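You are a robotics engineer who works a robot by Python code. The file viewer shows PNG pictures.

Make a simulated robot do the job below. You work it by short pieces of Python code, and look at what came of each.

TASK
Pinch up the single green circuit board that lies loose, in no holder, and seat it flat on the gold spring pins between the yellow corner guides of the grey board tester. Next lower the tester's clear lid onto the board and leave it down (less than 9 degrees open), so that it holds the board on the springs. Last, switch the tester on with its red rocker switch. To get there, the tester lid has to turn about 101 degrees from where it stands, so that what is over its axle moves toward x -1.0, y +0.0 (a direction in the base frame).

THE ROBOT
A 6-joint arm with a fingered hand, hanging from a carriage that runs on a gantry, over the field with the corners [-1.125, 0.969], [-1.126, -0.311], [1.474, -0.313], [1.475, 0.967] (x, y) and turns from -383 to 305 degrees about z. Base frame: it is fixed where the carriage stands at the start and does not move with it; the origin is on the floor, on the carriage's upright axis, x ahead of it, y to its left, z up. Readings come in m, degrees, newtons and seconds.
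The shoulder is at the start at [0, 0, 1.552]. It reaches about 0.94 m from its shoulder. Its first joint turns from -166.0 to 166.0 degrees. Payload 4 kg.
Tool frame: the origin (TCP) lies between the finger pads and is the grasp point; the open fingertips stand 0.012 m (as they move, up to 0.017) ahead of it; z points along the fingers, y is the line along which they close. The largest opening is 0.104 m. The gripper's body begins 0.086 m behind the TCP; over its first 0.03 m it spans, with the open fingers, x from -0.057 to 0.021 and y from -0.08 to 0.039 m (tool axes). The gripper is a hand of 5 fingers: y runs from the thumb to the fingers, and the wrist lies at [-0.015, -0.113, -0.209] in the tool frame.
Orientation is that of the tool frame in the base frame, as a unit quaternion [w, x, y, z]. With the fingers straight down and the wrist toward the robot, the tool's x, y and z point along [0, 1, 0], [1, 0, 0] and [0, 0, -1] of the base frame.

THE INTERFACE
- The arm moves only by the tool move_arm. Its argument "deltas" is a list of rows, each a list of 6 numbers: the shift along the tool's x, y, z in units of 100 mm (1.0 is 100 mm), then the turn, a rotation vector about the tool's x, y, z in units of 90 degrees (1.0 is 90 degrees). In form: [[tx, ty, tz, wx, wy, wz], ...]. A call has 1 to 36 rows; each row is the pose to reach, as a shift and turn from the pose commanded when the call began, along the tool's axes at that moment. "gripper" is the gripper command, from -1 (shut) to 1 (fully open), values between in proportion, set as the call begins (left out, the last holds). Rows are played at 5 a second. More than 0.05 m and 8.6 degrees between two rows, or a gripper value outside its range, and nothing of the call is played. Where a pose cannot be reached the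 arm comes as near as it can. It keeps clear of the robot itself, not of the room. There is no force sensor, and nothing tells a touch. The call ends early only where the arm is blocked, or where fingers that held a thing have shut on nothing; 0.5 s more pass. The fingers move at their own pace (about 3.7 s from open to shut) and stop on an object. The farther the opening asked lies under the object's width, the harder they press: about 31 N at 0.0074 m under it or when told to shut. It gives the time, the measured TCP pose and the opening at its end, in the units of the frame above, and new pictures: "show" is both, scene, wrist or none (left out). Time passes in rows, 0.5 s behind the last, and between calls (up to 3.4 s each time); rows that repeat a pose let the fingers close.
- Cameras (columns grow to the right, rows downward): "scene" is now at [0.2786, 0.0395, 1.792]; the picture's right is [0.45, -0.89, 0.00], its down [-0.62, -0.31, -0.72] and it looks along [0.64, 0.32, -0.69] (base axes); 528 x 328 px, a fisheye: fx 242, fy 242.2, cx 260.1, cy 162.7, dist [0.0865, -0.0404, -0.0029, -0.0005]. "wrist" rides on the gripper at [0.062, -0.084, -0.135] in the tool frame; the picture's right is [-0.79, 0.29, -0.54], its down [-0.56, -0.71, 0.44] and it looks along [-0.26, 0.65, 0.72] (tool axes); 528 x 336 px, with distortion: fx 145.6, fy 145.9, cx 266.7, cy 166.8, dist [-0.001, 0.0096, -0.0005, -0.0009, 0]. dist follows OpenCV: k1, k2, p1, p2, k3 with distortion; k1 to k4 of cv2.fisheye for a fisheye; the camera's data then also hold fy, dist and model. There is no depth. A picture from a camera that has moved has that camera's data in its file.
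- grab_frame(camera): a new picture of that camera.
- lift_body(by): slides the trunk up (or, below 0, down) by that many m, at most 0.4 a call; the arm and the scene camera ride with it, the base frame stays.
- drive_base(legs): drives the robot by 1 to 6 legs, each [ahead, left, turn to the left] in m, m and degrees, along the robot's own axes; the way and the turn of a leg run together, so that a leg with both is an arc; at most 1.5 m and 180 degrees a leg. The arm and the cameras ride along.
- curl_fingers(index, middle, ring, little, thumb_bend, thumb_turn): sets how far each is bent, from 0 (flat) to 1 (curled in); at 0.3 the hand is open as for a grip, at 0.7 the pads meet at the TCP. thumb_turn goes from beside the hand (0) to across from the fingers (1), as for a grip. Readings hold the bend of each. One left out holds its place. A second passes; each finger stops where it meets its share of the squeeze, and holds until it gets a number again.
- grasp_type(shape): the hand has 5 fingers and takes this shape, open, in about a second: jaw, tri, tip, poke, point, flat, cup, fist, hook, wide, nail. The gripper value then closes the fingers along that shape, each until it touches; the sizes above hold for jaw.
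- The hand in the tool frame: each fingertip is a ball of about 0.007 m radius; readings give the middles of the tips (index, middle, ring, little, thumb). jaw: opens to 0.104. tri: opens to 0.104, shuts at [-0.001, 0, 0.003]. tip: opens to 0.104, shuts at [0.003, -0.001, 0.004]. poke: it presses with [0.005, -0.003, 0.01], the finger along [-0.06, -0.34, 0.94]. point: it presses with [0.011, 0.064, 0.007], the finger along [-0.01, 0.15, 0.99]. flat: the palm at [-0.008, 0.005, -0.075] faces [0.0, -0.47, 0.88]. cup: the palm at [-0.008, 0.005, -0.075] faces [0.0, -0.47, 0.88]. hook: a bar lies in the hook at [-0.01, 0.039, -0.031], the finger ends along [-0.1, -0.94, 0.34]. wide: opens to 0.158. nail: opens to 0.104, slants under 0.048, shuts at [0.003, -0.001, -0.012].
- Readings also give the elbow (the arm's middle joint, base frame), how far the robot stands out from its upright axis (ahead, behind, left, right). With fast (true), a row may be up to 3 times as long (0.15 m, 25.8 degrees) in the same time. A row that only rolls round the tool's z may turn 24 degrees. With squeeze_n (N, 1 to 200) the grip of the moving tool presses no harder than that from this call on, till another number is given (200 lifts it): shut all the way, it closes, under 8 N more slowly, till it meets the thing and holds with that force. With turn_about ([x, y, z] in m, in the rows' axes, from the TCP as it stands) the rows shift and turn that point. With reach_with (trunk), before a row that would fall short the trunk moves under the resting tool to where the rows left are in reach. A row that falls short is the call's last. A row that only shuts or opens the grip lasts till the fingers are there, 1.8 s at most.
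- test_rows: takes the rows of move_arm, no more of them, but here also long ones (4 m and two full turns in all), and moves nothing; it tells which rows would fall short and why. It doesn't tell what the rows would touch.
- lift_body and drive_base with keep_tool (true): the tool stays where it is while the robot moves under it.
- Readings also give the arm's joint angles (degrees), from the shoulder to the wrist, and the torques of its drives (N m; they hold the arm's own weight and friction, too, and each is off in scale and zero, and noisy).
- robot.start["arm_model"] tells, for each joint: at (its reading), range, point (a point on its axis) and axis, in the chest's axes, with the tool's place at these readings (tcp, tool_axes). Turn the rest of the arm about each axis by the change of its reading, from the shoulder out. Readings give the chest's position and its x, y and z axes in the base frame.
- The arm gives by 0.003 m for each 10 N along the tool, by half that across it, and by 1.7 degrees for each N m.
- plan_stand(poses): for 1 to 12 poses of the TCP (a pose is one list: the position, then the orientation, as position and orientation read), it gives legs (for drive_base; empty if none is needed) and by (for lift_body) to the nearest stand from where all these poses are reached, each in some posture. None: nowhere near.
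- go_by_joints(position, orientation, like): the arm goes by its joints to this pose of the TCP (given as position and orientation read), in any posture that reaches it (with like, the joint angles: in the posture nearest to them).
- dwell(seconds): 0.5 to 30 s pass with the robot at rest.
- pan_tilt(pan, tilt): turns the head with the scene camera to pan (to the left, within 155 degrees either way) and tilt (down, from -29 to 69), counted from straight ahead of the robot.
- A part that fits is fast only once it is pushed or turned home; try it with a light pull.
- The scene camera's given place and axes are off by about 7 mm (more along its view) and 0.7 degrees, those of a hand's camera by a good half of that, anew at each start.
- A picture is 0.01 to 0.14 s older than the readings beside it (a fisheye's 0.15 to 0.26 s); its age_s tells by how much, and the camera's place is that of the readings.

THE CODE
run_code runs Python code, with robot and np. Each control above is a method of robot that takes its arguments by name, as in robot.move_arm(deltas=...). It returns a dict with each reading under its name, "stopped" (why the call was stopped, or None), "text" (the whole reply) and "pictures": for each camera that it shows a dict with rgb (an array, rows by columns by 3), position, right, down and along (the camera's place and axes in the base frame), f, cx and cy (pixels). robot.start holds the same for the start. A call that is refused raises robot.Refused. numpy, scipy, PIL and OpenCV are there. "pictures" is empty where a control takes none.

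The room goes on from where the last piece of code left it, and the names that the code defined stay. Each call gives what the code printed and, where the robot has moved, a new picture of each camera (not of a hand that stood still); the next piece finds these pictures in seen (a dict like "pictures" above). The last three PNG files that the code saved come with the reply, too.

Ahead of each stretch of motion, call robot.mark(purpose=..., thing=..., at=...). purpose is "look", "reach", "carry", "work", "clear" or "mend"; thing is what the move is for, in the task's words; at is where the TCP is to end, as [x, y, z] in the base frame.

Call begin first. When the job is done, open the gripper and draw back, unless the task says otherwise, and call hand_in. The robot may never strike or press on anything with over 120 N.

Request:
begin()

```text
The code runs in /workdir/runs/start0.
t: 0.0
position: [0.296, -0.3274, 0.9805]
orientation: [0.0, 0.707, 0.708, 0.0]
opening: 0.1035
shape: jaw
bend: [0.3, 0.3, 0.3, 0.3, 0.3, 0.98]
fingertips: [[0.0112, 0.0574, 0.0032], [-0.0106, 0.059, 0.0035], [-0.0312, 0.0593, -0.0003], [-0.0553, 0.0555, -0.0181], [0.0009, -0.0593, 0.0018]]
joint angles: [73.4, 13.3, 0.0, 84.0, -83.2, -54.5, 12.1]
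joint torques: [-0.35, 13.78, -0.12, 8.05, 0.3, 0.89, -0.13]
elbow: [0.0356, -0.1179, 1.1929]
trunk travel left (down, up): [-0.502, 0.096]
robot x, y, heading: [-0.0011, -0.0008, -0.1]
stands out: [0.372, 0.094, 0.102, 0.404]
chest position: [-0.0006, -0.0003, 1.5523]
chest axes: [[1.0, 0.0, 0.0], [0.0, 1.0, 0.0], [0.0, 0.0, 1.0]]
head pan, tilt: [26.6, 44.0]
at 0 s; pictures: scene, wrist
```

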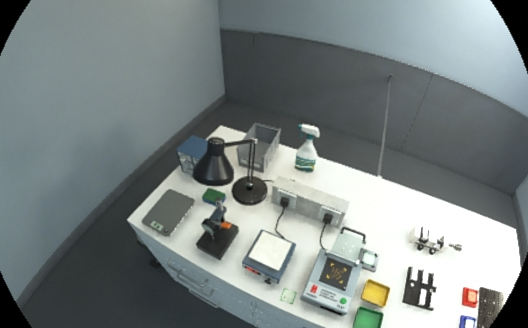

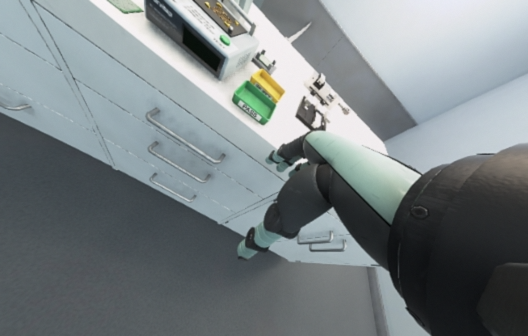

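```python
import json
s=robot.start
for k,v in s.items():
    if k not in('pictures','text'): print(k,v)
for c,p in s['pictures'].items():
    print(c,{k:(v if k!='rgb' else v.shape) for k,v in p.items()})
from PIL import Image
def crop(p,box,sc,name):
    im=Image.fromarray(p['rgb']).crop(box)
    im=im.resize((int(im.width*sc),int(im.height*sc)),Image.BICUBIC); im.save(name)
crop(s['pictures']['scene'],(230,200,420,328),6,'a.png')
crop(s['pictures']['wrist'],(80,0,360,170),4,'b.png')
```

```text
stopped None
t 0.0
position [0.296, -0.3274, 0.9805]
orientation [0.0, 0.707, 0.708, 0.0]
opening 0.1035
shape jaw
bend [0.3, 0.3, 0.3, 0.3, 0.3, 0.98]
fingertips [[0.0112, 0.0574, 0.0032], [-0.0106, 0.059, 0.0035], [-0.0312, 0.0593, -0.0003], [-0.0553, 0.0555, -0.0181], [0.0009, -0.0593, 0.0018]]
joint angles [73.4, 13.3, 0.0, 84.0, -83.2, -54.5, 12.1]
joint torques [-0.35, 13.78, -0.12, 8.05, 0.3, 0.89, -0.13]
elbow [0.0356, -0.1179, 1.1929]
trunk travel left (down, up) [-0.502, 0.096]
robot x, y, heading [-0.0011, -0.0008, -0.1]
stands out [0.372, 0.094, 0.102, 0.404]
chest position [-0.0006, -0.0003, 1.5523]
chest axes [[1.0, 0.0, 0.0], [0.0, 1.0, 0.0], [0.0, 0.0, 1.0]]
head pan, tilt [26.6, 44.0]
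arm_model {'at': [73.42, 13.28, 0.0, 84.01, -83.16, -54.52, 12.06], 'range': [[-164.0, 164.0], [-66.0, 124.0], [0.0, 0.0], [2.0, 147.0], [-84.0, 84.0], [-115.0, 115.0], [-172.0, 172.0]], 'point': [[0.0, 0.0, 0.1028], [0.0, 0.0, 0.0], [0.0074, -0.0248, -0.1097], [0.0351, -0.1178, -0.3572], [0.106, -0.3561, -0.3632], [0.183, -0.3428, -0.362], [0.2251, -0.3429, -0.418]], 'axis': [[0.0, 0.0, -1.0], [-0.9584, -0.2853, 0.0], [0.0, 0.0, 0.0], [-0.9584, -0.2853, 0.0], [0.0362, -0.1216, -0.9919], [0.1669, -0.9779, 0.126], [0.6014, -0.0003, -0.799]], 'slides': [False, False, False, False, False, False, False], 'tcp': [0.2964, -0.3279, -0.5713], 'tool_axes': [[0.0001, 1.0, -0.0003], [1.0, -0.0001, -0.0005], [-0.0005, -0.0003, -1.0]]}
scene {'position': array([0.2786, 0.0395, 1.792 ]), 'right': array([ 0.4483, -0.8939,  0.    ]), 'down': array([-0.6212, -0.3115, -0.7191]), 'along': array([ 0.6428,  0.3224, -0.6949]), 'f': 242.0, 'cx': 260.1, 'cy': 162.7, 'fy': 242.2, 'dist': array([ 0.0865, -0.0404, -0.0029, -0.0005]), 'model': 'fisheye', 'age_s': 0.239, 'rgb': (328, 528, 3)}
wrist {'position': array([ 0.2123, -0.2652,  1.1149]), 'right': array([ 0.2893, -0.7889,  0.5421]), 'down': array([-0.7057, -0.5584, -0.4361]), 'along': array([ 0.6467, -0.2564, -0.7183]), 'f': 145.6, 'cx': 266.7, 'cy': 166.8, 'fy': 145.9, 'dist': array([-0.001 ,  0.0096, -0.0005, -0.0009,  0.    ]), 'model': 'radial', 'age_s': 0.023, 'rgb': (336, 528, 3)}
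at 0 s; pictures: a.png, b.png
```

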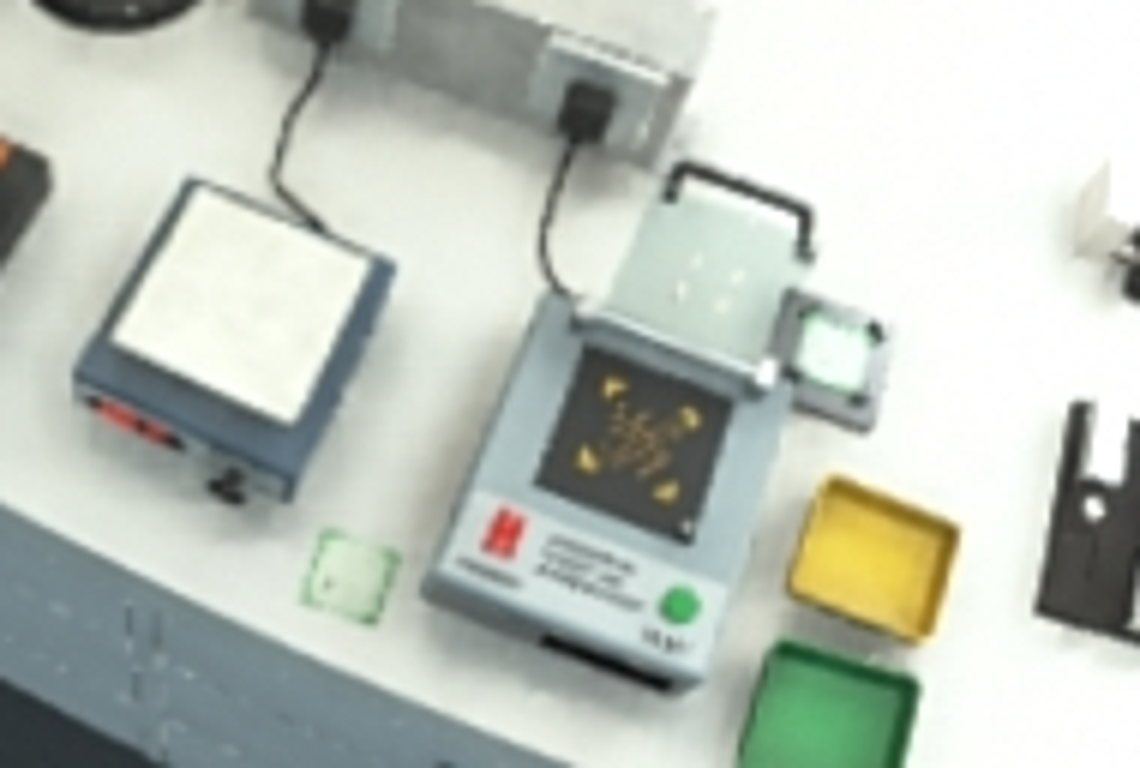

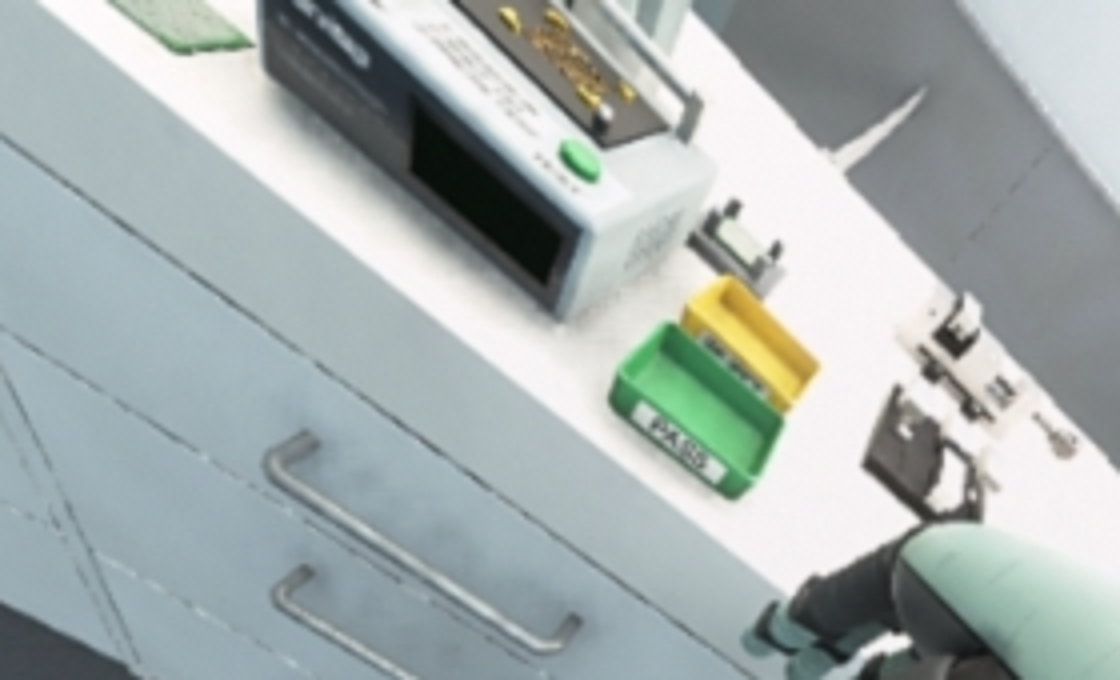

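```python
import cv2
from scipy.spatial.transform import Rotation as Rot
np.set_printoptions(precision=4,suppress=True,linewidth=150)
def Kof(p): return np.array([[p['f'],0,p['cx']],[0,p.get('fy',p['f']),p['cy']],[0,0,1.]])
def Rc(p): return np.stack([p['right'],p['down'],p['along']],1)
def ray(p,uv):
    uv=np.array(uv,float).reshape(-1,1,2)
    if p['model']=='fisheye': n=cv2.fisheye.undistortPoints(uv,Kof(p),np.array(p['dist'],float))
    else: n=cv2.undistortPointsIter(uv,Kof(p),np.array(p['dist'],float),None,None,(3,100,1e-9))
    n=n.reshape(-1,2); d=np.c_[n,np.ones(len(n))]@Rc(p).T
    d/=np.linalg.norm(d,axis=1)[:,None]
    return d[0] if len(d)==1 else d
def proj(p,X):
    X=np.array(X,float).reshape(-1,3); c=(X-p['position'])@Rc(p)
    if p['model']=='fisheye': uv,_=cv2.fisheye.projectPoints(c.reshape(-1,1,3),np.zeros(3),np.zeros(3),Kof(p),np.array(p['dist'],float))
    else: uv,_=cv2.projectPoints(c.reshape(-1,1,3),np.zeros(3),np.zeros(3),Kof(p),np.array(p['dist'],float))
    uv=uv.reshape(-1,2); return uv[0] if len(uv)==1 else uv
def onz(p,uv,z):
    d=np.atleast_2d(ray(p,uv)); t=(z-p['position'][2])/d[:,2]; X=p['position']+d*t[:,None]
    return X[0] if len(X)==1 else X
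def tri(obs):
    A=np.zeros((3,3));b=np.zeros(3)
    for p,uv in obs:
        d=ray(p,uv);M=np.eye(3)-np.outer(d,d);A+=M;b+=M@p['position']
    X=np.linalg.solve(A,b)
    return X,[np.round(proj(p,X)-uv,1) for p,uv in obs]
S0=s['pictures']['scene'];W0=s['pictures']['wrist']
def uc(box,sc,x,y): return np.array([box[0]+x/sc-0.5,box[1]+y/sc-0.5])
a=lambda x,y:uc((230,200),6,x,y); b=lambda x,y:uc((80,0),4,x,y)
print('green btn',tri([(S0,a(679,603)),(W0,b(581,158))]))
print('board corner',tri([(S0,a(378,626)),(W0,b(182,55))]))
print('board corner',tri([(S0,a(402,552)),(W0,b(254,45))]))
print('guide',tri([(S0,a(667,490)),(W0,b(590,95))]))
print('guide',tri([(S0,a(587,460)),(W0,b(510,17))]))
print('guide',tri([(S0,a(690,417)),(W0,b(626,90))]))
print('yellow bin',tri([(S0,a(960,525)),(W0,b(819,366))]))
```

```text
green btn (array([ 0.5794, -0.1222,  0.9602]), [array([ 0.4, -0.1]), array([-0.7, -0.2])])
board corner (array([0.5192, 0.0311, 0.8939]), [array([ 0.2, -0.1]), array([-0.6, -0.1])])
board corner (array([0.5671, 0.0367, 0.8936]), [array([-0.1,  0. ]), array([0.3, 0.1])])
guide (array([ 0.6404, -0.0939,  0.9645]), [array([ 0.3, -0.1]), array([-0.5, -0.1])])
guide (array([ 0.6403, -0.0434,  0.9642]), [array([ 0.3, -0.1]), array([-0.5, -0.2])])
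guide (array([ 0.6905, -0.0939,  0.964 ]), [array([ 0.2, -0.1]), array([-0.4, -0.1])])
yellow bin (array([ 0.7063, -0.294 ,  0.9136]), [array([ 0.1, -0. ]), array([-0.1, -0. ])])
at 0 s; pictures: none, as the robot has not moved
```

```python
from scipy.optimize import least_squares
AM=s['arm_model']
def fk(q):
    R=np.eye(3);t=np.zeros(3);pts=[]
    for i in range(7):
        ax=np.array(AM['axis'][i]);pt=np.array(AM['point'][i])
        pts.append(R@pt+t)
        if np.linalg.norm(ax)<.5: continue
        Ri=Rot.from_rotvec(ax/np.linalg.norm(ax)*np.radians(q[i]-AM['at'][i])).as_matrix()
        t=R@(pt-Ri@pt)+t;R=R@Ri
    return R@np.array(AM['tcp'])+t,R@np.array(AM['tool_axes']).T,np.array(pts)
idx=[0,1,3,4,5,6]
lo=np.array([AM['range'][i][0] for i in idx]);hi=np.array([AM['range'][i][1] for i in idx])
def ik(P,R,chest,q0):
    def f(x):
        q=np.zeros(7);q[idx]=x;p,r,_=fk(q)
        return np.r_[(p+chest-P),0.3*Rot.from_matrix(r@R.T).as_rotvec()]
    r=least_squares(f,np.clip(np.array(q0,float)[idx],lo+.01,hi-.01),bounds=(lo,hi),x_scale=50,xtol=1e-10,ftol=1e-10,gtol=1e-12)
    q=np.zeros(7);q[idx]=r.x;return q,np.linalg.norm(r.fun)
R0=np.array([[0,1,0],[1,0,0],[0,0,-1.]])
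def Rz(d): return Rot.from_euler('z',d,degrees=True).as_matrix()
def Ry(d): return Rot.from_euler('y',d,degrees=True).as_matrix()
def Rx(d): return Rot.from_euler('x',d,degrees=True).as_matrix()
q0=s['joint angles']
for chest in ([0,0,1.552],[0.1,0,1.40],[0.1,0.1,1.3],[0.15,0.1,1.3]):
  print(chest)
  for yaw in (-90,-45,0,45,90):
    for P in ([0.545,0.06,0.9],[0.665,-0.07,0.97]):
        q,e=ik(np.array(P),Rz(yaw)@R0,np.array(chest),q0)
        print('  ',yaw,P,np.round(q),round(e,4),'elbow',np.round(fk(q)[2][3]+chest,2),'w',np.round(fk(q)[2][4]+chest,2))
print(onz(S0,[a(326,528),a(402,552),a(378,626),a(301,600)],0.894))
print(onz(S0,[a(425,575),a(700,680),a(795,385),a(550,295)],0.953))
print(onz(S0,[a(75,375),a(290,480),a(395,262),a(190,180)],0.94))
```

```text
[0, 0, 1.552]
   -90 [0.545, 0.06, 0.9] [-24.  50.   0.   2.  55. -50.  70.] 0.0346 elbow [0.28 0.13 1.34] w [0.44 0.2  1.16]
   -90 [0.665, -0.07, 0.97] [ -8.  57.   0.   4.  51. -45.  54.] 0.0637 elbow [0.33 0.05 1.38] w [0.53 0.08 1.23]
   -45 [0.545, 0.06, 0.9] [-23.  26.   0.  48.  52. -45.  22.] 0.0 elbow [0.18 0.08 1.23] w [0.39 0.17 1.12]
   -45 [0.665, -0.07, 0.97] [ -5.  45.   0.  27.  37. -40.  18.] 0.0 elbow [0.29 0.02 1.31] w [0.51 0.04 1.2 ]
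   0 [0.545, 0.06, 0.9] [ -7.  13.   0.  69.   6. -45.   1.] 0.0 elbow [0.12 0.01 1.19] w [0.35 0.04 1.12]
   0 [0.665, -0.07, 0.97] [ 10.  34.   0.  47.  -8. -45.  -2.] 0.0 elbow [ 0.24 -0.04  1.26] w [ 0.47 -0.08  1.19]
   45 [0.545, 0.06, 0.9] [ 10.  25.   0.  50. -42. -43. -17.] 0.0 elbow [ 0.19 -0.03  1.23] w [ 0.41 -0.07  1.12]
   45 [0.665, -0.07, 0.97] [ 19.  54.   0.   9. -39. -35. -33.] 0.0281 elbow [ 0.31 -0.11  1.36] w [ 0.5  -0.17  1.22]
   90 [0.545, 0.06, 0.9] [ 11.  49.   0.   4. -52. -44. -61.] 0.0339 elbow [ 0.3  -0.06  1.33] w [ 0.47 -0.09  1.16]
   90 [0.665, -0.07, 0.97] [ 19.  59.   0.   3. -51. -49. -64.] 0.0998 elbow [ 0.32 -0.11  1.39] w [ 0.51 -0.18  1.24]
[0.1, 0, 1.4]
   -90 [0.545, 0.06, 0.9] [  -5.   19.    0.   86.  -67. -115.  157.] 0.0925 elbow [0.26 0.01 1.06] w [0.5  0.03 1.08]
   -90 [0.665, -0.07, 0.97] [   9.   47.    0.   52.  -84. -115.  162.] 0.0684 elbow [ 0.4  -0.05  1.17] w [ 0.64 -0.08  1.18]
   -45 [0.545, 0.06, 0.9] [  -6.   13.    0.  103.  -84. -115.  129.] 0.0196 elbow [0.22 0.01 1.04] w [0.46 0.04 1.12]
   -45 [0.665, -0.07, 0.97] [  10.   31.    0.   90.  -84. -110.  114.] 0.0225 elbow [ 0.32 -0.04  1.1 ] w [ 0.55 -0.08  1.19]
   0 [0.545, 0.06, 0.9] [-16.  -1.   0. 114.  36. -74. -22.] 0.0 elbow [0.13 0.01 1.02] w [0.36 0.07 1.08]
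   0 [0.665, -0.07, 0.97] [ 19.  25.   0.  95. -63. -77.  46.] 0.0 elbow [ 0.28 -0.06  1.07] w [ 0.5  -0.14  1.16]
   45 [0.545, 0.06, 0.9] [ 15.  11.   0.  99. -84. -59.  30.] 0.0233 elbow [ 0.21 -0.03  1.04] w [ 0.44 -0.09  1.09]
   45 [0.665, -0.07, 0.97] [ 25.  41.   0.  61. -84. -55.  18.] 0.033 elbow [ 0.35 -0.12  1.14] w [ 0.57 -0.23  1.16]
   90 [0.545, 0.06, 0.9] [ 16.  56.   0.   6. -84. -54. -32.] 0.0729 elbow [ 0.42 -0.09  1.22] w [ 0.61 -0.15  1.08]
   90 [0.665, -0.07, 0.97] [ 25.  69.   0.   2. -84. -57. -36.] 0.0109 elbow [ 0.43 -0.15  1.3 ] w [ 0.63 -0.24  1.18]
[0.1, 0.1, 1.3]
   -90 [0.545, 0.06, 0.9] [  11.   12.    0.  112.  -58. -115.  126.] 0.1123 elbow [0.22 0.08 0.94] w [0.44 0.03 1.05]
   -90 [0.665, -0.07, 0.97] [  20.   45.    0.   74.  -68. -115.  129.] 0.0797 elbow [0.38 0.   1.06] w [ 0.6  -0.08  1.15]
   -45 [0.545, 0.06, 0.9] [   7.   12.    0.  121.  -61. -115.   91.] 0.0019 elbow [0.22 0.09 0.94] w [0.42 0.06 1.08]
   -45 [0.665, -0.07, 0.97] [  20.   35.    0.   98.  -61. -107.   80.] 0.0 elbow [0.33 0.02 1.01] w [ 0.52 -0.05  1.15]
   0 [0.545, 0.06, 0.9] [ 21.   9.   0. 121. -84. -78.  68.] 0.0439 elbow [0.19 0.07 0.93] w [ 0.39 -0.01  1.06]
   0 [0.665, -0.07, 0.97] [ 30.  38.   0.  87. -84. -73.  60.] 0.0426 elbow [ 0.33 -0.03  1.03] w [ 0.52 -0.14  1.14]
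   45 [0.545, 0.06, 0.9] [ 25.  12.   0. 106. -84. -56.  27.] 0.1102 elbow [0.2  0.05 0.94] w [ 0.42 -0.05  1.02]
   45 [0.665, -0.07, 0.97] [ 35.  74.   0.  11. -84. -53.   1.] 0.0524 elbow [ 0.4  -0.11  1.23] w [ 0.6  -0.25  1.17]
   90 [0.545, 0.06, 0.9] [ 23.  65.   0.   2. -84. -60. -34.] 0.1111 elbow [ 0.43 -0.04  1.18] w [ 0.62 -0.12  1.05]
   90 [0.665, -0.07, 0.97] [ 31.  76.   0.   2. -84. -61. -37.] 0.0708 elbow [ 0.42 -0.09  1.25] w [ 0.62 -0.21  1.16]
[0.15, 0.1, 1.3]
   -90 [0.545, 0.06, 0.9] [  13.    3.    0.  124.  -57. -115.  122.] 0.114 elbow [0.21 0.09 0.93] w [0.42 0.04 1.04]
   -90 [0.665, -0.07, 0.97] [  22.   31.    0.   97.  -59. -115.  115.] 0.0928 elbow [0.36 0.01 1.  ] w [ 0.56 -0.07  1.12]
   -45 [0.545, 0.06, 0.9] [   8.    5.    0.  131.  -57. -115.   86.] 0.0044 elbow [0.22 0.09 0.93] w [0.41 0.06 1.08]
   -45 [0.665, -0.07, 0.97] [  21.   27.    0.  111.  -47. -110.   65.] 0.0 elbow [0.34 0.03 0.98] w [ 0.52 -0.04  1.14]
   0 [0.545, 0.06, 0.9] [ 25.  -0.   0. 131. -84. -76.  66.] 0.0525 elbow [0.18 0.08 0.92] w [ 0.38 -0.    1.06]
   0 [0.665, -0.07, 0.97] [ 33.  29.   0. 100. -84. -71.  59.] 0.0695 elbow [ 0.33 -0.02  0.99] w [ 0.51 -0.13  1.12]
   45 [0.545, 0.06, 0.9] [ 28.   2.   0. 118. -84. -56.  26.] 0.1238 elbow [0.19 0.08 0.93] w [ 0.4  -0.03  1.01]
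   45 [0.665, -0.07, 0.97] [ 38.  77.   0.   2. -84. -53.  -5.] 0.0833 elbow [ 0.45 -0.13  1.25] w [ 0.63 -0.27  1.16]
   90 [0.545, 0.06, 0.9] [ 21.  11.   0.  94. -84. -56. -13.] 0.2202 elbow [0.25 0.06 0.94] w [ 0.48 -0.03  0.97]
   90 [0.665, -0.07, 0.97] [ 32.  75.   0.   2. -84. -62. -38.] 0.0939 elbow [ 0.47 -0.1   1.24] w [ 0.66 -0.22  1.14]
[[0.5621 0.0847 0.894 ]
 [0.5673 0.0365 0.894 ]
 [0.5186 0.0316 0.894 ]
 [0.5142 0.0797 0.894 ]]
[[ 0.5411  0.0195  0.953 ]
 [ 0.5421 -0.1479  0.953 ]
 [ 0.7413 -0.1532  0.953 ]
 [ 0.7402  0.0126  0.953 ]]
[[0.5683 0.2592 0.94  ]
 [0.5657 0.1136 0.94  ]
 [0.7279 0.1125 0.94  ]
 [0.7251 0.2587 0.94  ]]
at 0 s; pictures: none, as the robot has not moved
```

```python
robot.mark(purpose="look",thing="green circuit board and board tester",at=s['position'])
r=robot.pan_tilt(pan=-4,tilt=64)
print(r['text'])
S1=r['pictures']['scene']
print({k:v for k,v in S1.items() if k!='rgb'})
print(proj(S1,[[0.54,0.06,0.894],[0.665,-0.07,0.96]]))
crop(S1,(210,105,330,205),10,'a.png')
```

```text
t: 1.4
position: [0.296, -0.3274, 0.9805]
orientation: [0.0, 0.707, 0.708, 0.0]
opening: 0.1035
shape: jaw
bend: [0.3, 0.3, 0.3, 0.3, 0.3, 0.98]
fingertips: [[0.0112, 0.0574, 0.0032], [-0.0106, 0.059, 0.0035], [-0.0312, 0.0593, -0.0003], [-0.0553, 0.0555, -0.0181], [0.0009, -0.0593, 0.0018]]
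joint angles: [73.4, 13.3, 0.0, 84.0, -83.2, -54.5, 12.1]
joint torques: [-0.22, 13.89, 0.14, 8.45, 0.25, 0.9, -0.11]
elbow: [0.0356, -0.1179, 1.1929]
trunk travel left (down, up): [-0.502, 0.096]
robot x, y, heading: [-0.0011, -0.0008, -0.1]
stands out: [0.372, 0.094, 0.094, 0.404]
chest position: [-0.0006, -0.0003, 1.5523]
chest axes: [[1.0, 0.0, 0.0], [0.0, 1.0, 0.0], [0.0, 0.0, 1.0]]
head pan, tilt: [-4.0, 64.1]
{'position': array([ 0.2652, -0.0046,  1.7649]), 'right': array([-0.0705, -0.9975,  0.    ]), 'down': array([-0.8972,  0.0635, -0.437 ]), 'along': array([ 0.4359, -0.0308, -0.8995]), 'f': 242.0, 'cx': 260.1, 'cy': 162.7, 'fy': 242.2, 'dist': array([ 0.0865, -0.0404, -0.0029, -0.0005]), 'model': 'fisheye', 'age_s': 0.229}
[[237.7701 199.5336]
 [270.0547 159.7119]]
at 1 s; pictures: scene, wrist, a.png
```

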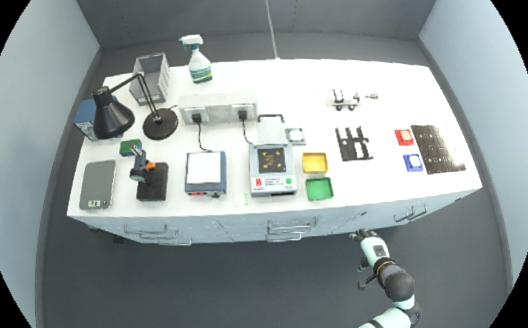

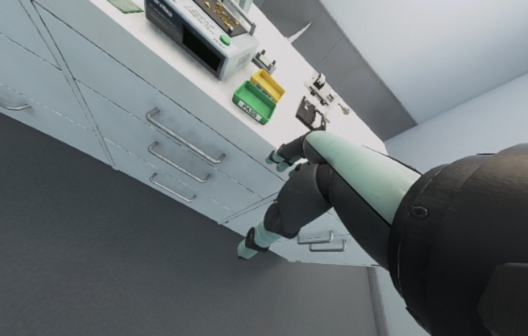

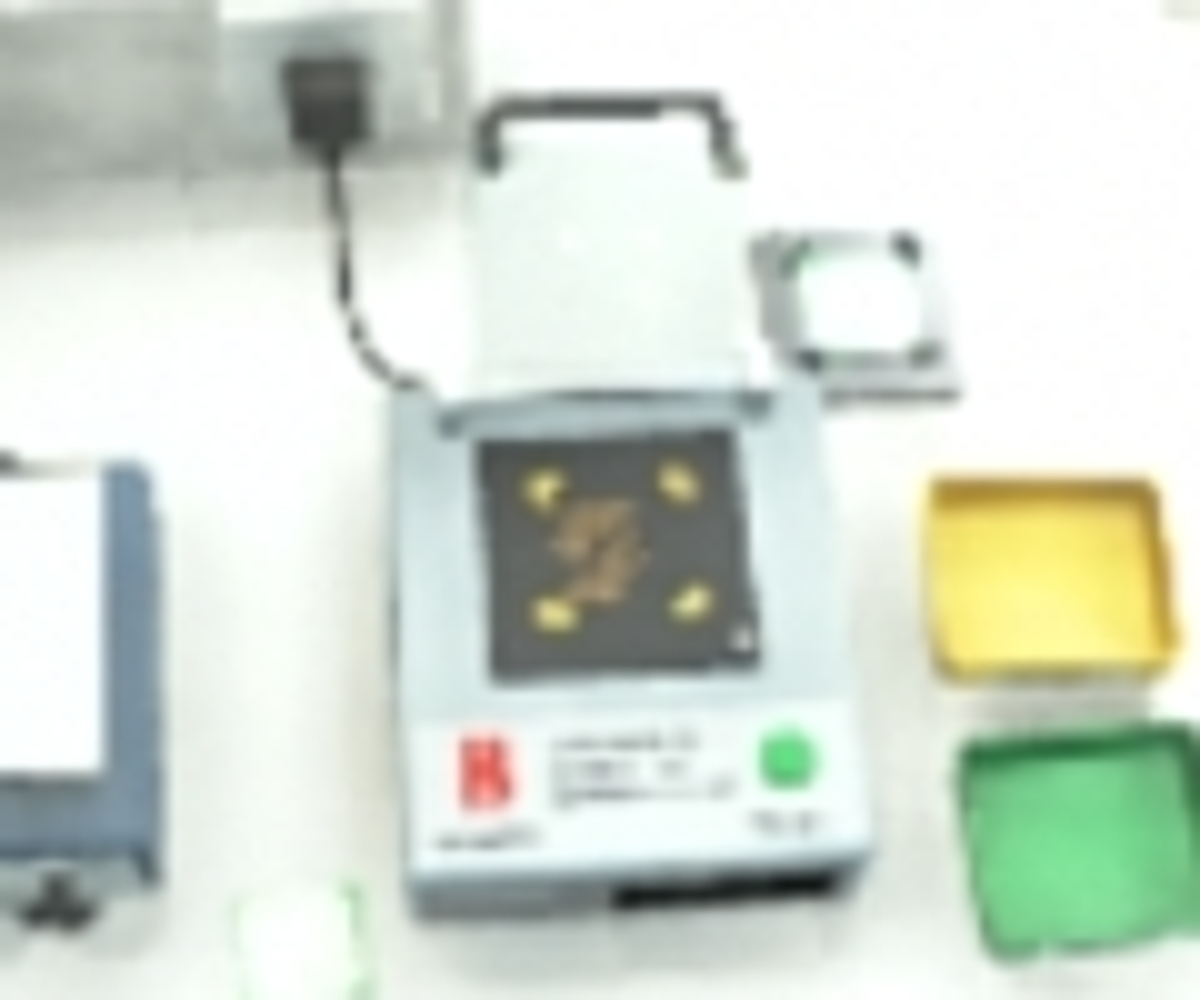

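```python
crop(S0,(180,170,260,270),9,'a.png')
crop(S1,(320,80,480,190),7,'b.png')
crop(W0,(90,0,170,40),14,'c.png')
a1=lambda x,y:uc((210,105),10,x,y)
print('guides',onz(S1,[a1(543,487),a1(678,482),a1(691,601),a1(555,612)],0.964))
print('btn',onz(S1,[a1(788,758),a1(487,772)],0.960))
print('plate',onz(S1,[a1(476,438),a1(735,428),a1(762,665),a1(492,682)],0.956))
print('tester',onz(S1,[a1(412,878),a1(870,850),a1(820,385),a1(392,395)],0.953))
```

```text
guides [[ 0.6918 -0.0487  0.964 ]
 [ 0.6904 -0.0995  0.964 ]
 [ 0.6408 -0.0992  0.964 ]
 [ 0.6399 -0.049   0.964 ]]
btn [[ 0.5782 -0.1281  0.96  ]
 [ 0.5806 -0.0201  0.96  ]]
plate [[ 0.7191 -0.0252  0.956 ]
 [ 0.7166 -0.1248  0.956 ]
 [ 0.6169 -0.1235  0.956 ]
 [ 0.6172 -0.0244  0.956 ]]
tester [[ 0.5451  0.0089  0.953 ]
 [ 0.5435 -0.1545  0.953 ]
 [ 0.7353 -0.1608  0.953 ]
 [ 0.7422  0.0061  0.953 ]]
at 1 s; pictures: a.png, b.png, c.png
```

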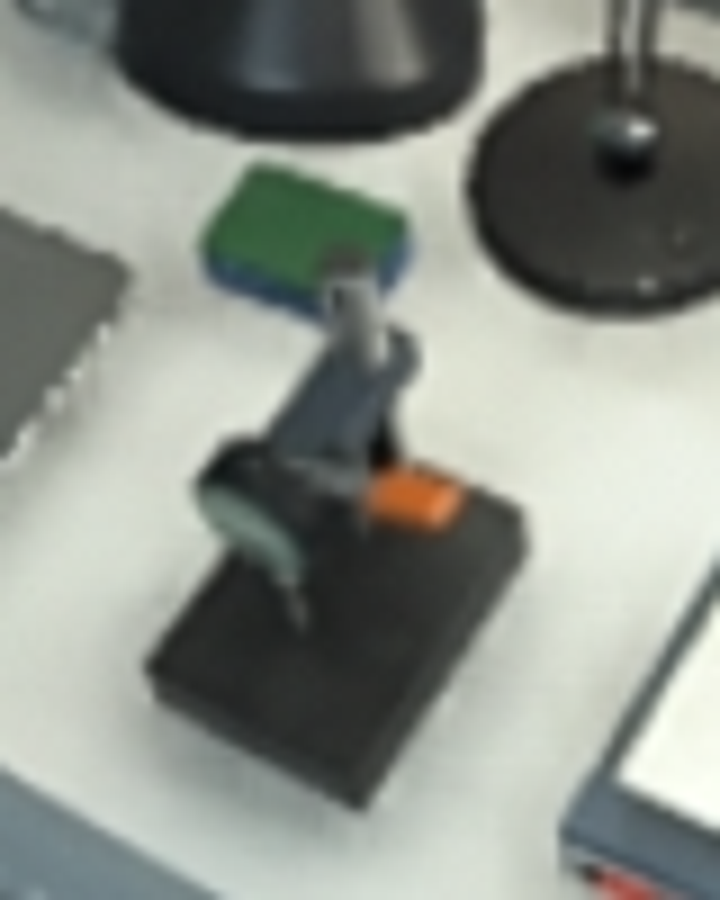

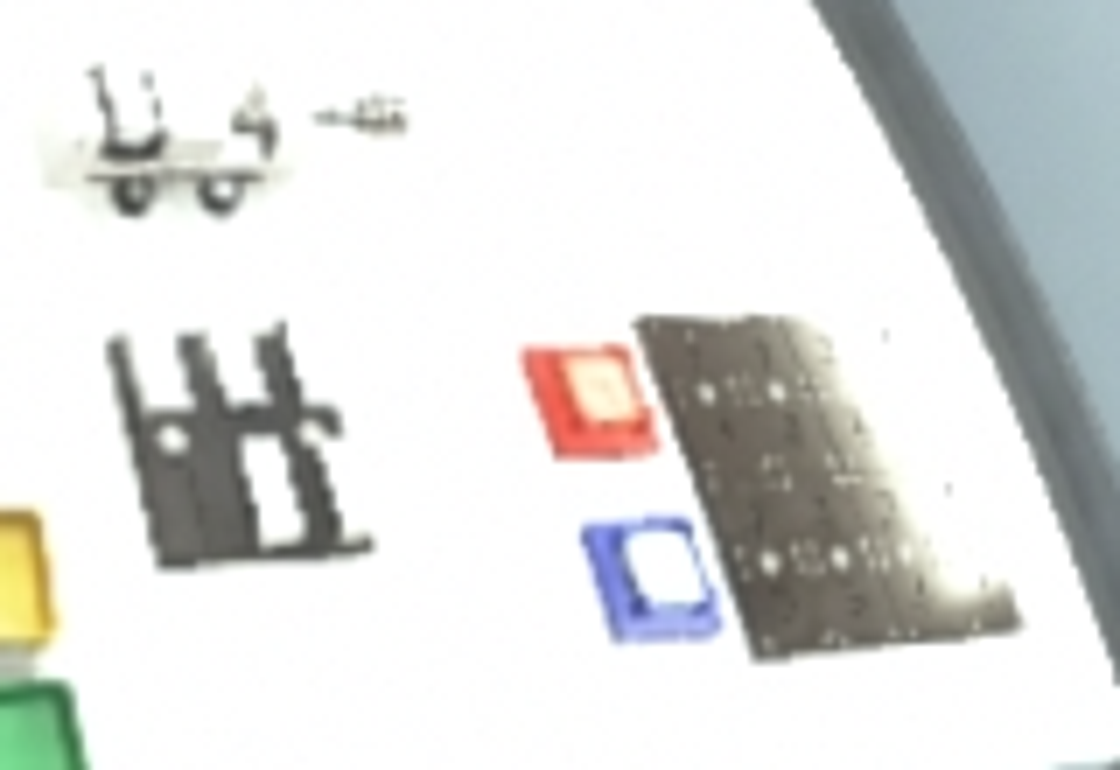

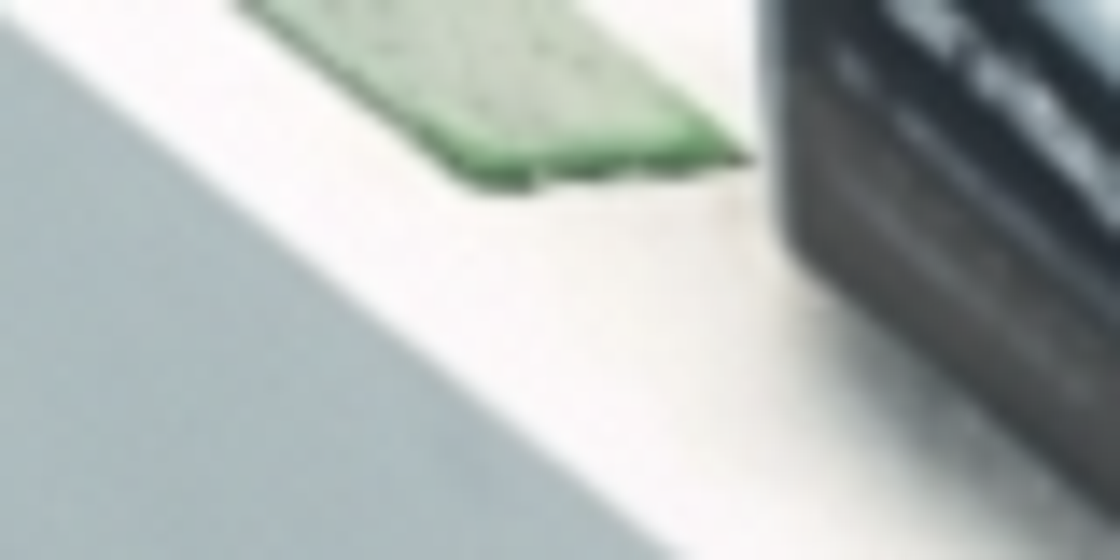

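```python
robot.mark(purpose="reach",thing="loose green circuit board",at=[0.54,0.055,0.90])
r=robot.grasp_type(shape="nail")
print(r['text'])
g=robot.grab_frame(camera='scene');S2=g['pictures']['scene']
crop(S2,(335,215,435,328),9,'a.png')
g=robot.grab_frame(camera='wrist');W1=g['pictures']['wrist']
crop(W1,(200,90,420,290),5,'b.png')
```

```text
t: 2.3
position: [0.296, -0.3274, 0.9805]
orientation: [0.0, 0.707, 0.708, 0.0]
opening: 0.0992
shape: nail
bend: [0.32, 0.9, 0.93, 0.92, 0.3, 0.98]
fingertips: [[0.0116, 0.0579, 0.0031], [-0.0101, -0.0045, -0.0422], [-0.0262, -0.0074, -0.0503], [-0.0416, -0.0114, -0.0564], [0.0009, -0.0593, 0.0018]]
joint angles: [73.4, 13.3, 0.0, 84.0, -83.2, -54.5, 12.1]
joint torques: [-0.32, 13.76, 0.02, 8.35, 0.31, 0.85, -0.12]
elbow: [0.0356, -0.1179, 1.1929]
trunk travel left (down, up): [-0.502, 0.096]
robot x, y, heading: [-0.0011, -0.0008, -0.1]
stands out: [0.362, 0.094, 0.094, 0.404]
chest position: [-0.0006, -0.0003, 1.5523]
chest axes: [[1.0, 0.0, 0.0], [0.0, 1.0, 0.0], [0.0, 0.0, 1.0]]
head pan, tilt: [-4.1, 64.1]
at 2 s; pictures: scene, wrist, a.png, b.png
```

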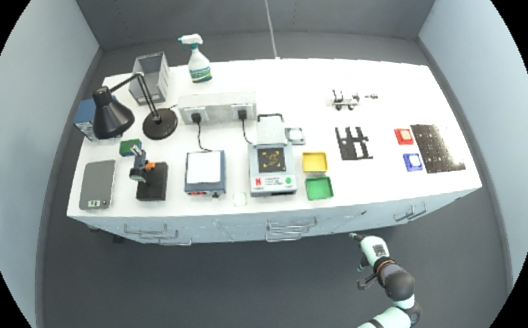

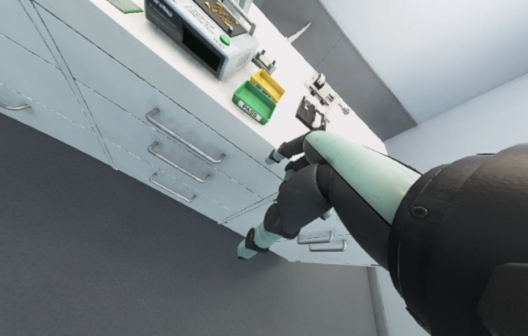

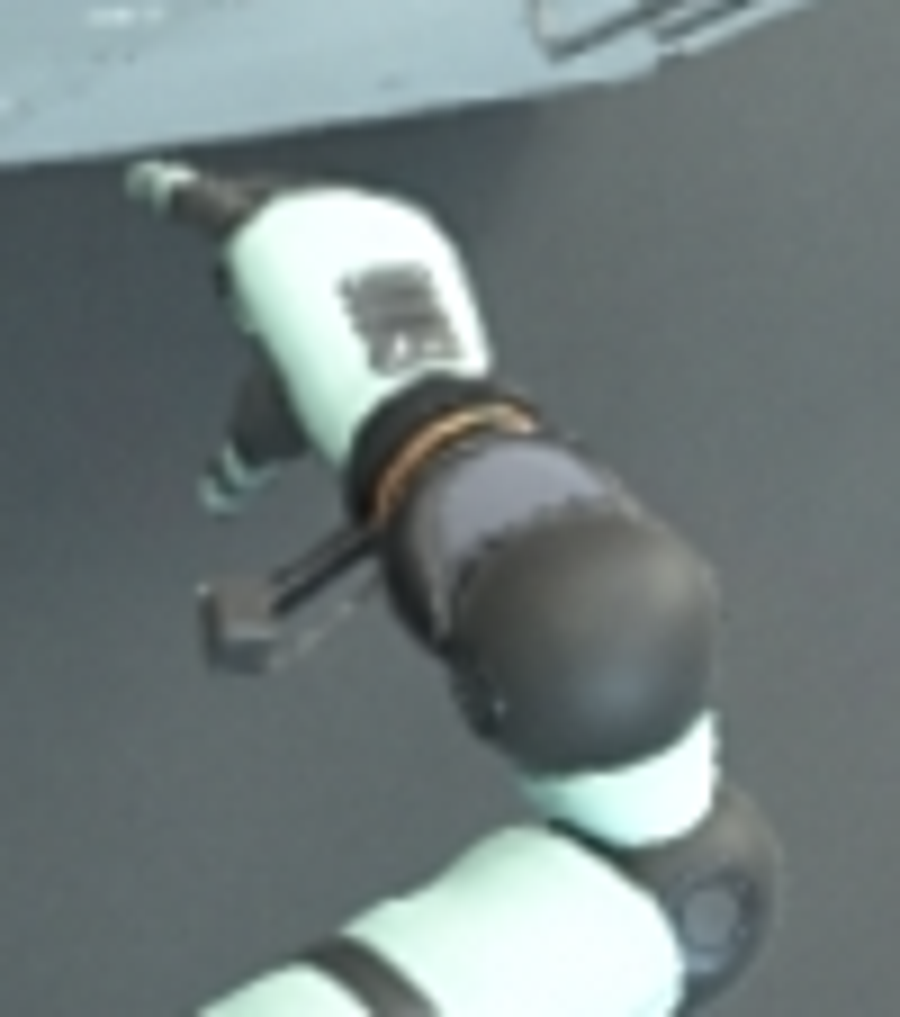

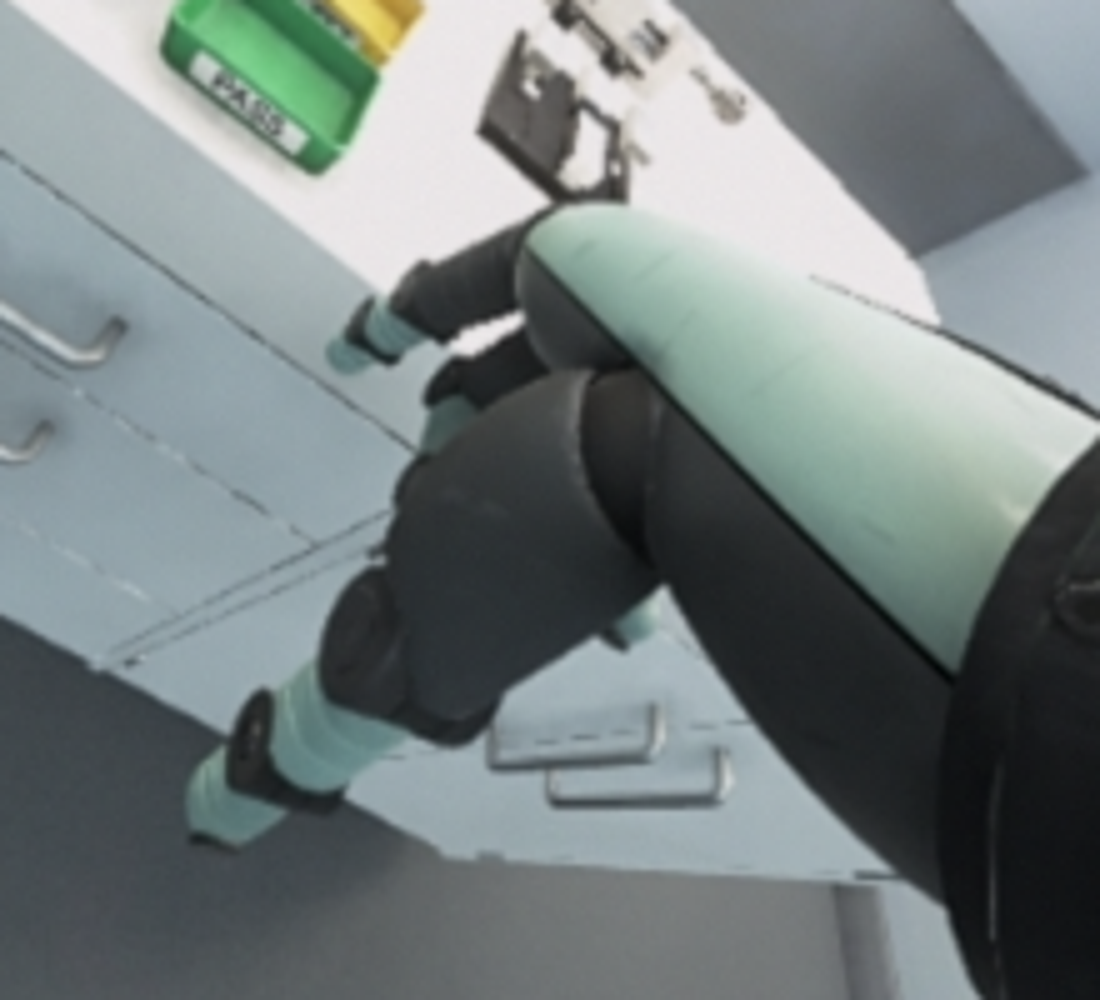

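```python
from scipy.spatial.transform import Slerp
from scipy.interpolate import CubicSpline, PchipInterpolator
def q2R(q): return Rot.from_quat([q[1],q[2],q[3],q[0]]).as_matrix()
def R2q(R): x=Rot.from_matrix(R).as_quat(); return [x[3],x[0],x[1],x[2]]
cmd={'P':np.array(s['position']),'R':q2R(s['orientation'])}
def gv(o): return float(np.clip(o/0.104*2-1,-1,1))
def rows_of(poses):
    return [[float(v) for v in np.r_[cmd['R'].T@(P-cmd['P'])*10,Rot.from_matrix(cmd['R'].T@R).as_rotvec()/(np.pi/2)]] for P,R in poses]
def path(wps,step=0.035,astep=6.5,ease=True):
    Ps=[cmd['P']]+[np.array(w[0],float) for w in wps];Rs=[cmd['R']]+[w[1] for w in wps]
    L=[0]
    for i in range(1,len(Ps)):
        L.append(L[-1]+max(np.linalg.norm(Ps[i]-Ps[i-1])/step,np.degrees(Rot.from_matrix(Rs[i]@Rs[i-1].T).magnitude())/astep,1e-3))
    f=PchipInterpolator(L,np.array(Ps));sl=Slerp(L,Rot.from_matrix(np.array(Rs)))
    n=max(1,int(np.ceil(L[-1]*(1.25 if ease else 1))))
    u=np.arange(1,n+1)/n
    if ease: u=0.5*u+0.5*(3*u**2-2*u**3)
    u=np.clip(u*L[-1],0,L[-1])
    return [(f(t),sl(t).as_matrix()) for t in u]
log=[]
def play(poses,show='both',**kw):
    r=robot.move_arm(deltas=rows_of(poses),show=show,**kw)
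    if r['stopped'] is None: cmd['P'],cmd['R']=np.array(poses[-1][0]),poses[-1][1]
    else: cmd['P'],cmd['R']=np.array(r['position']),q2R(r['orientation']); print(r['text'])
    log.append(r)
    print('stopped',r['stopped'],'t',r['t'],'pos',r['position'],'err mm',np.round((np.array(r['position'])-poses[-1][0])*1000,1),'rot err',np.round(np.degrees(Rot.from_matrix(q2R(r['orientation'])@poses[-1][1].T).as_rotvec()),2))
    for k in ('opening','bend','fingertips','joint angles','joint torques','chest position'): print(' ',k,r[k])
    return r
robot.mark(purpose="reach",thing="loose green circuit board",at=[0.54,0.055,0.90])
ps=path([([0.52,-0.10,1.01],R0)])
print(robot.test_rows(deltas=rows_of(ps))['text'])
r=play(ps,gripper=gv(0.060))
W2=r['pictures']['wrist'];S3=r['pictures']['scene'];r2=r
crop(W2,(100,0,400,200),4,'a.png')
```

```text
every row is in reach
fingertips at the last pose, as now bent (base frame): [[0.578, -0.09, 1.007], [0.517, -0.111, 1.052], [0.513, -0.127, 1.061], [0.51, -0.143, 1.066], [0.462, -0.101, 1.008]]
stopped None t 5.2 pos [0.5215, -0.0997, 1.0107] err mm [1.5 0.3 0.7] rot err [0.08 0.08 0.08]
  opening 0.0599
  bend [0.51, 0.93, 0.95, 0.96, 0.38, 1.0]
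  fingertips [[0.0085, 0.0358, -0.0044], [-0.0107, -0.0036, -0.0469], [-0.0264, -0.0075, -0.0546], [-0.0417, -0.0095, -0.0615], [0.0005, -0.0377, -0.005]]
  joint angles [20.9, 10.7, 0.0, 91.7, -29.6, -64.3, 10.1]
  joint torques [-0.24, 14.34, 0.01, 10.21, 0.23, 0.95, -0.14]
  chest position [-0.0006, -0.0003, 1.5523]
at 5 s; pictures: scene, wrist, a.png
```

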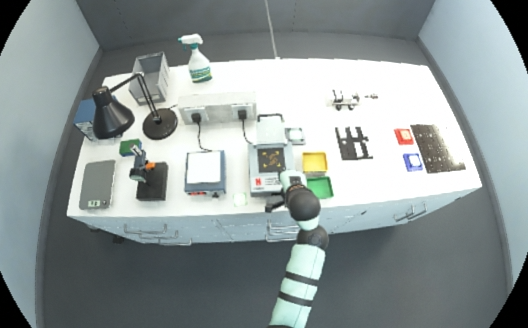

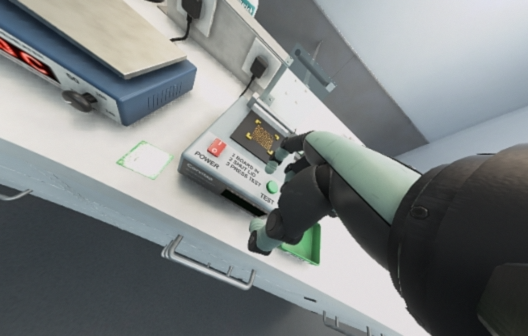

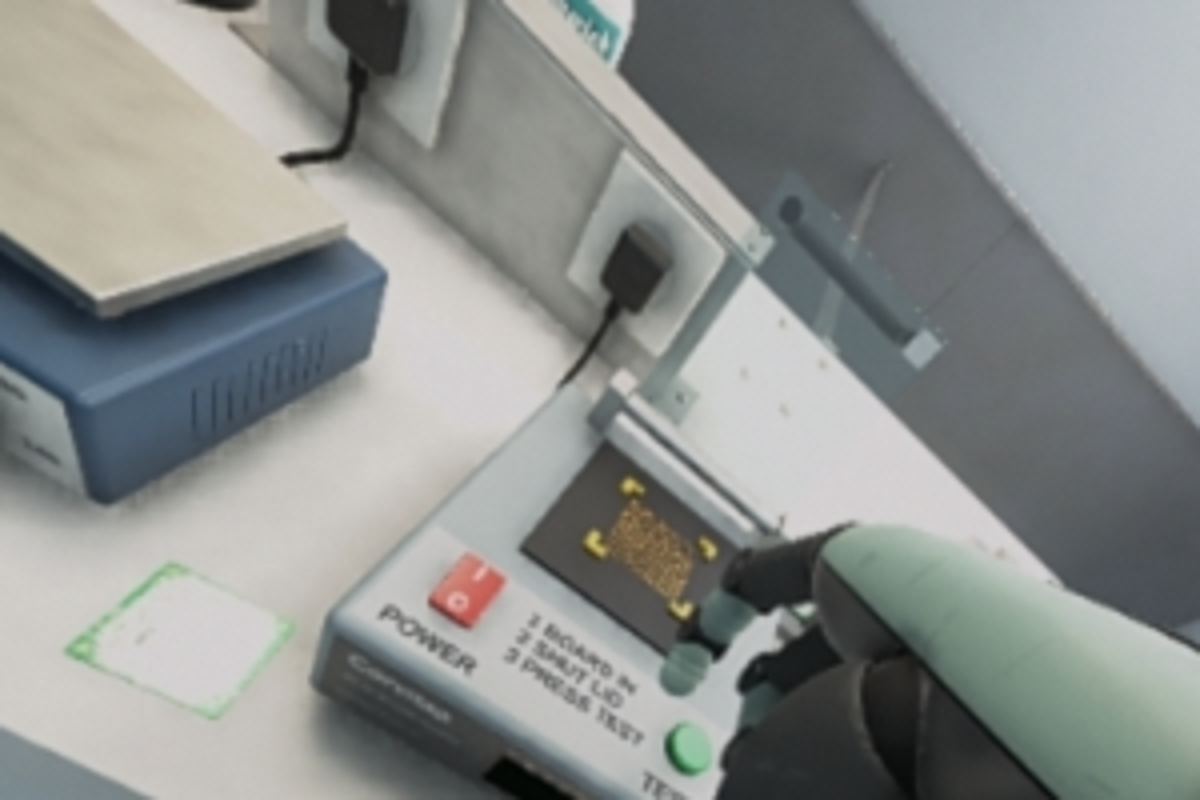

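```python
crop(W2,(110,130,190,190),14,'a.png')
crop(W2,(220,85,300,165),13,'b.png')
crop(S0,(275,282,310,312),30,'c.png')
```

```text
at 5 s; pictures: a.png, b.png, c.png
```

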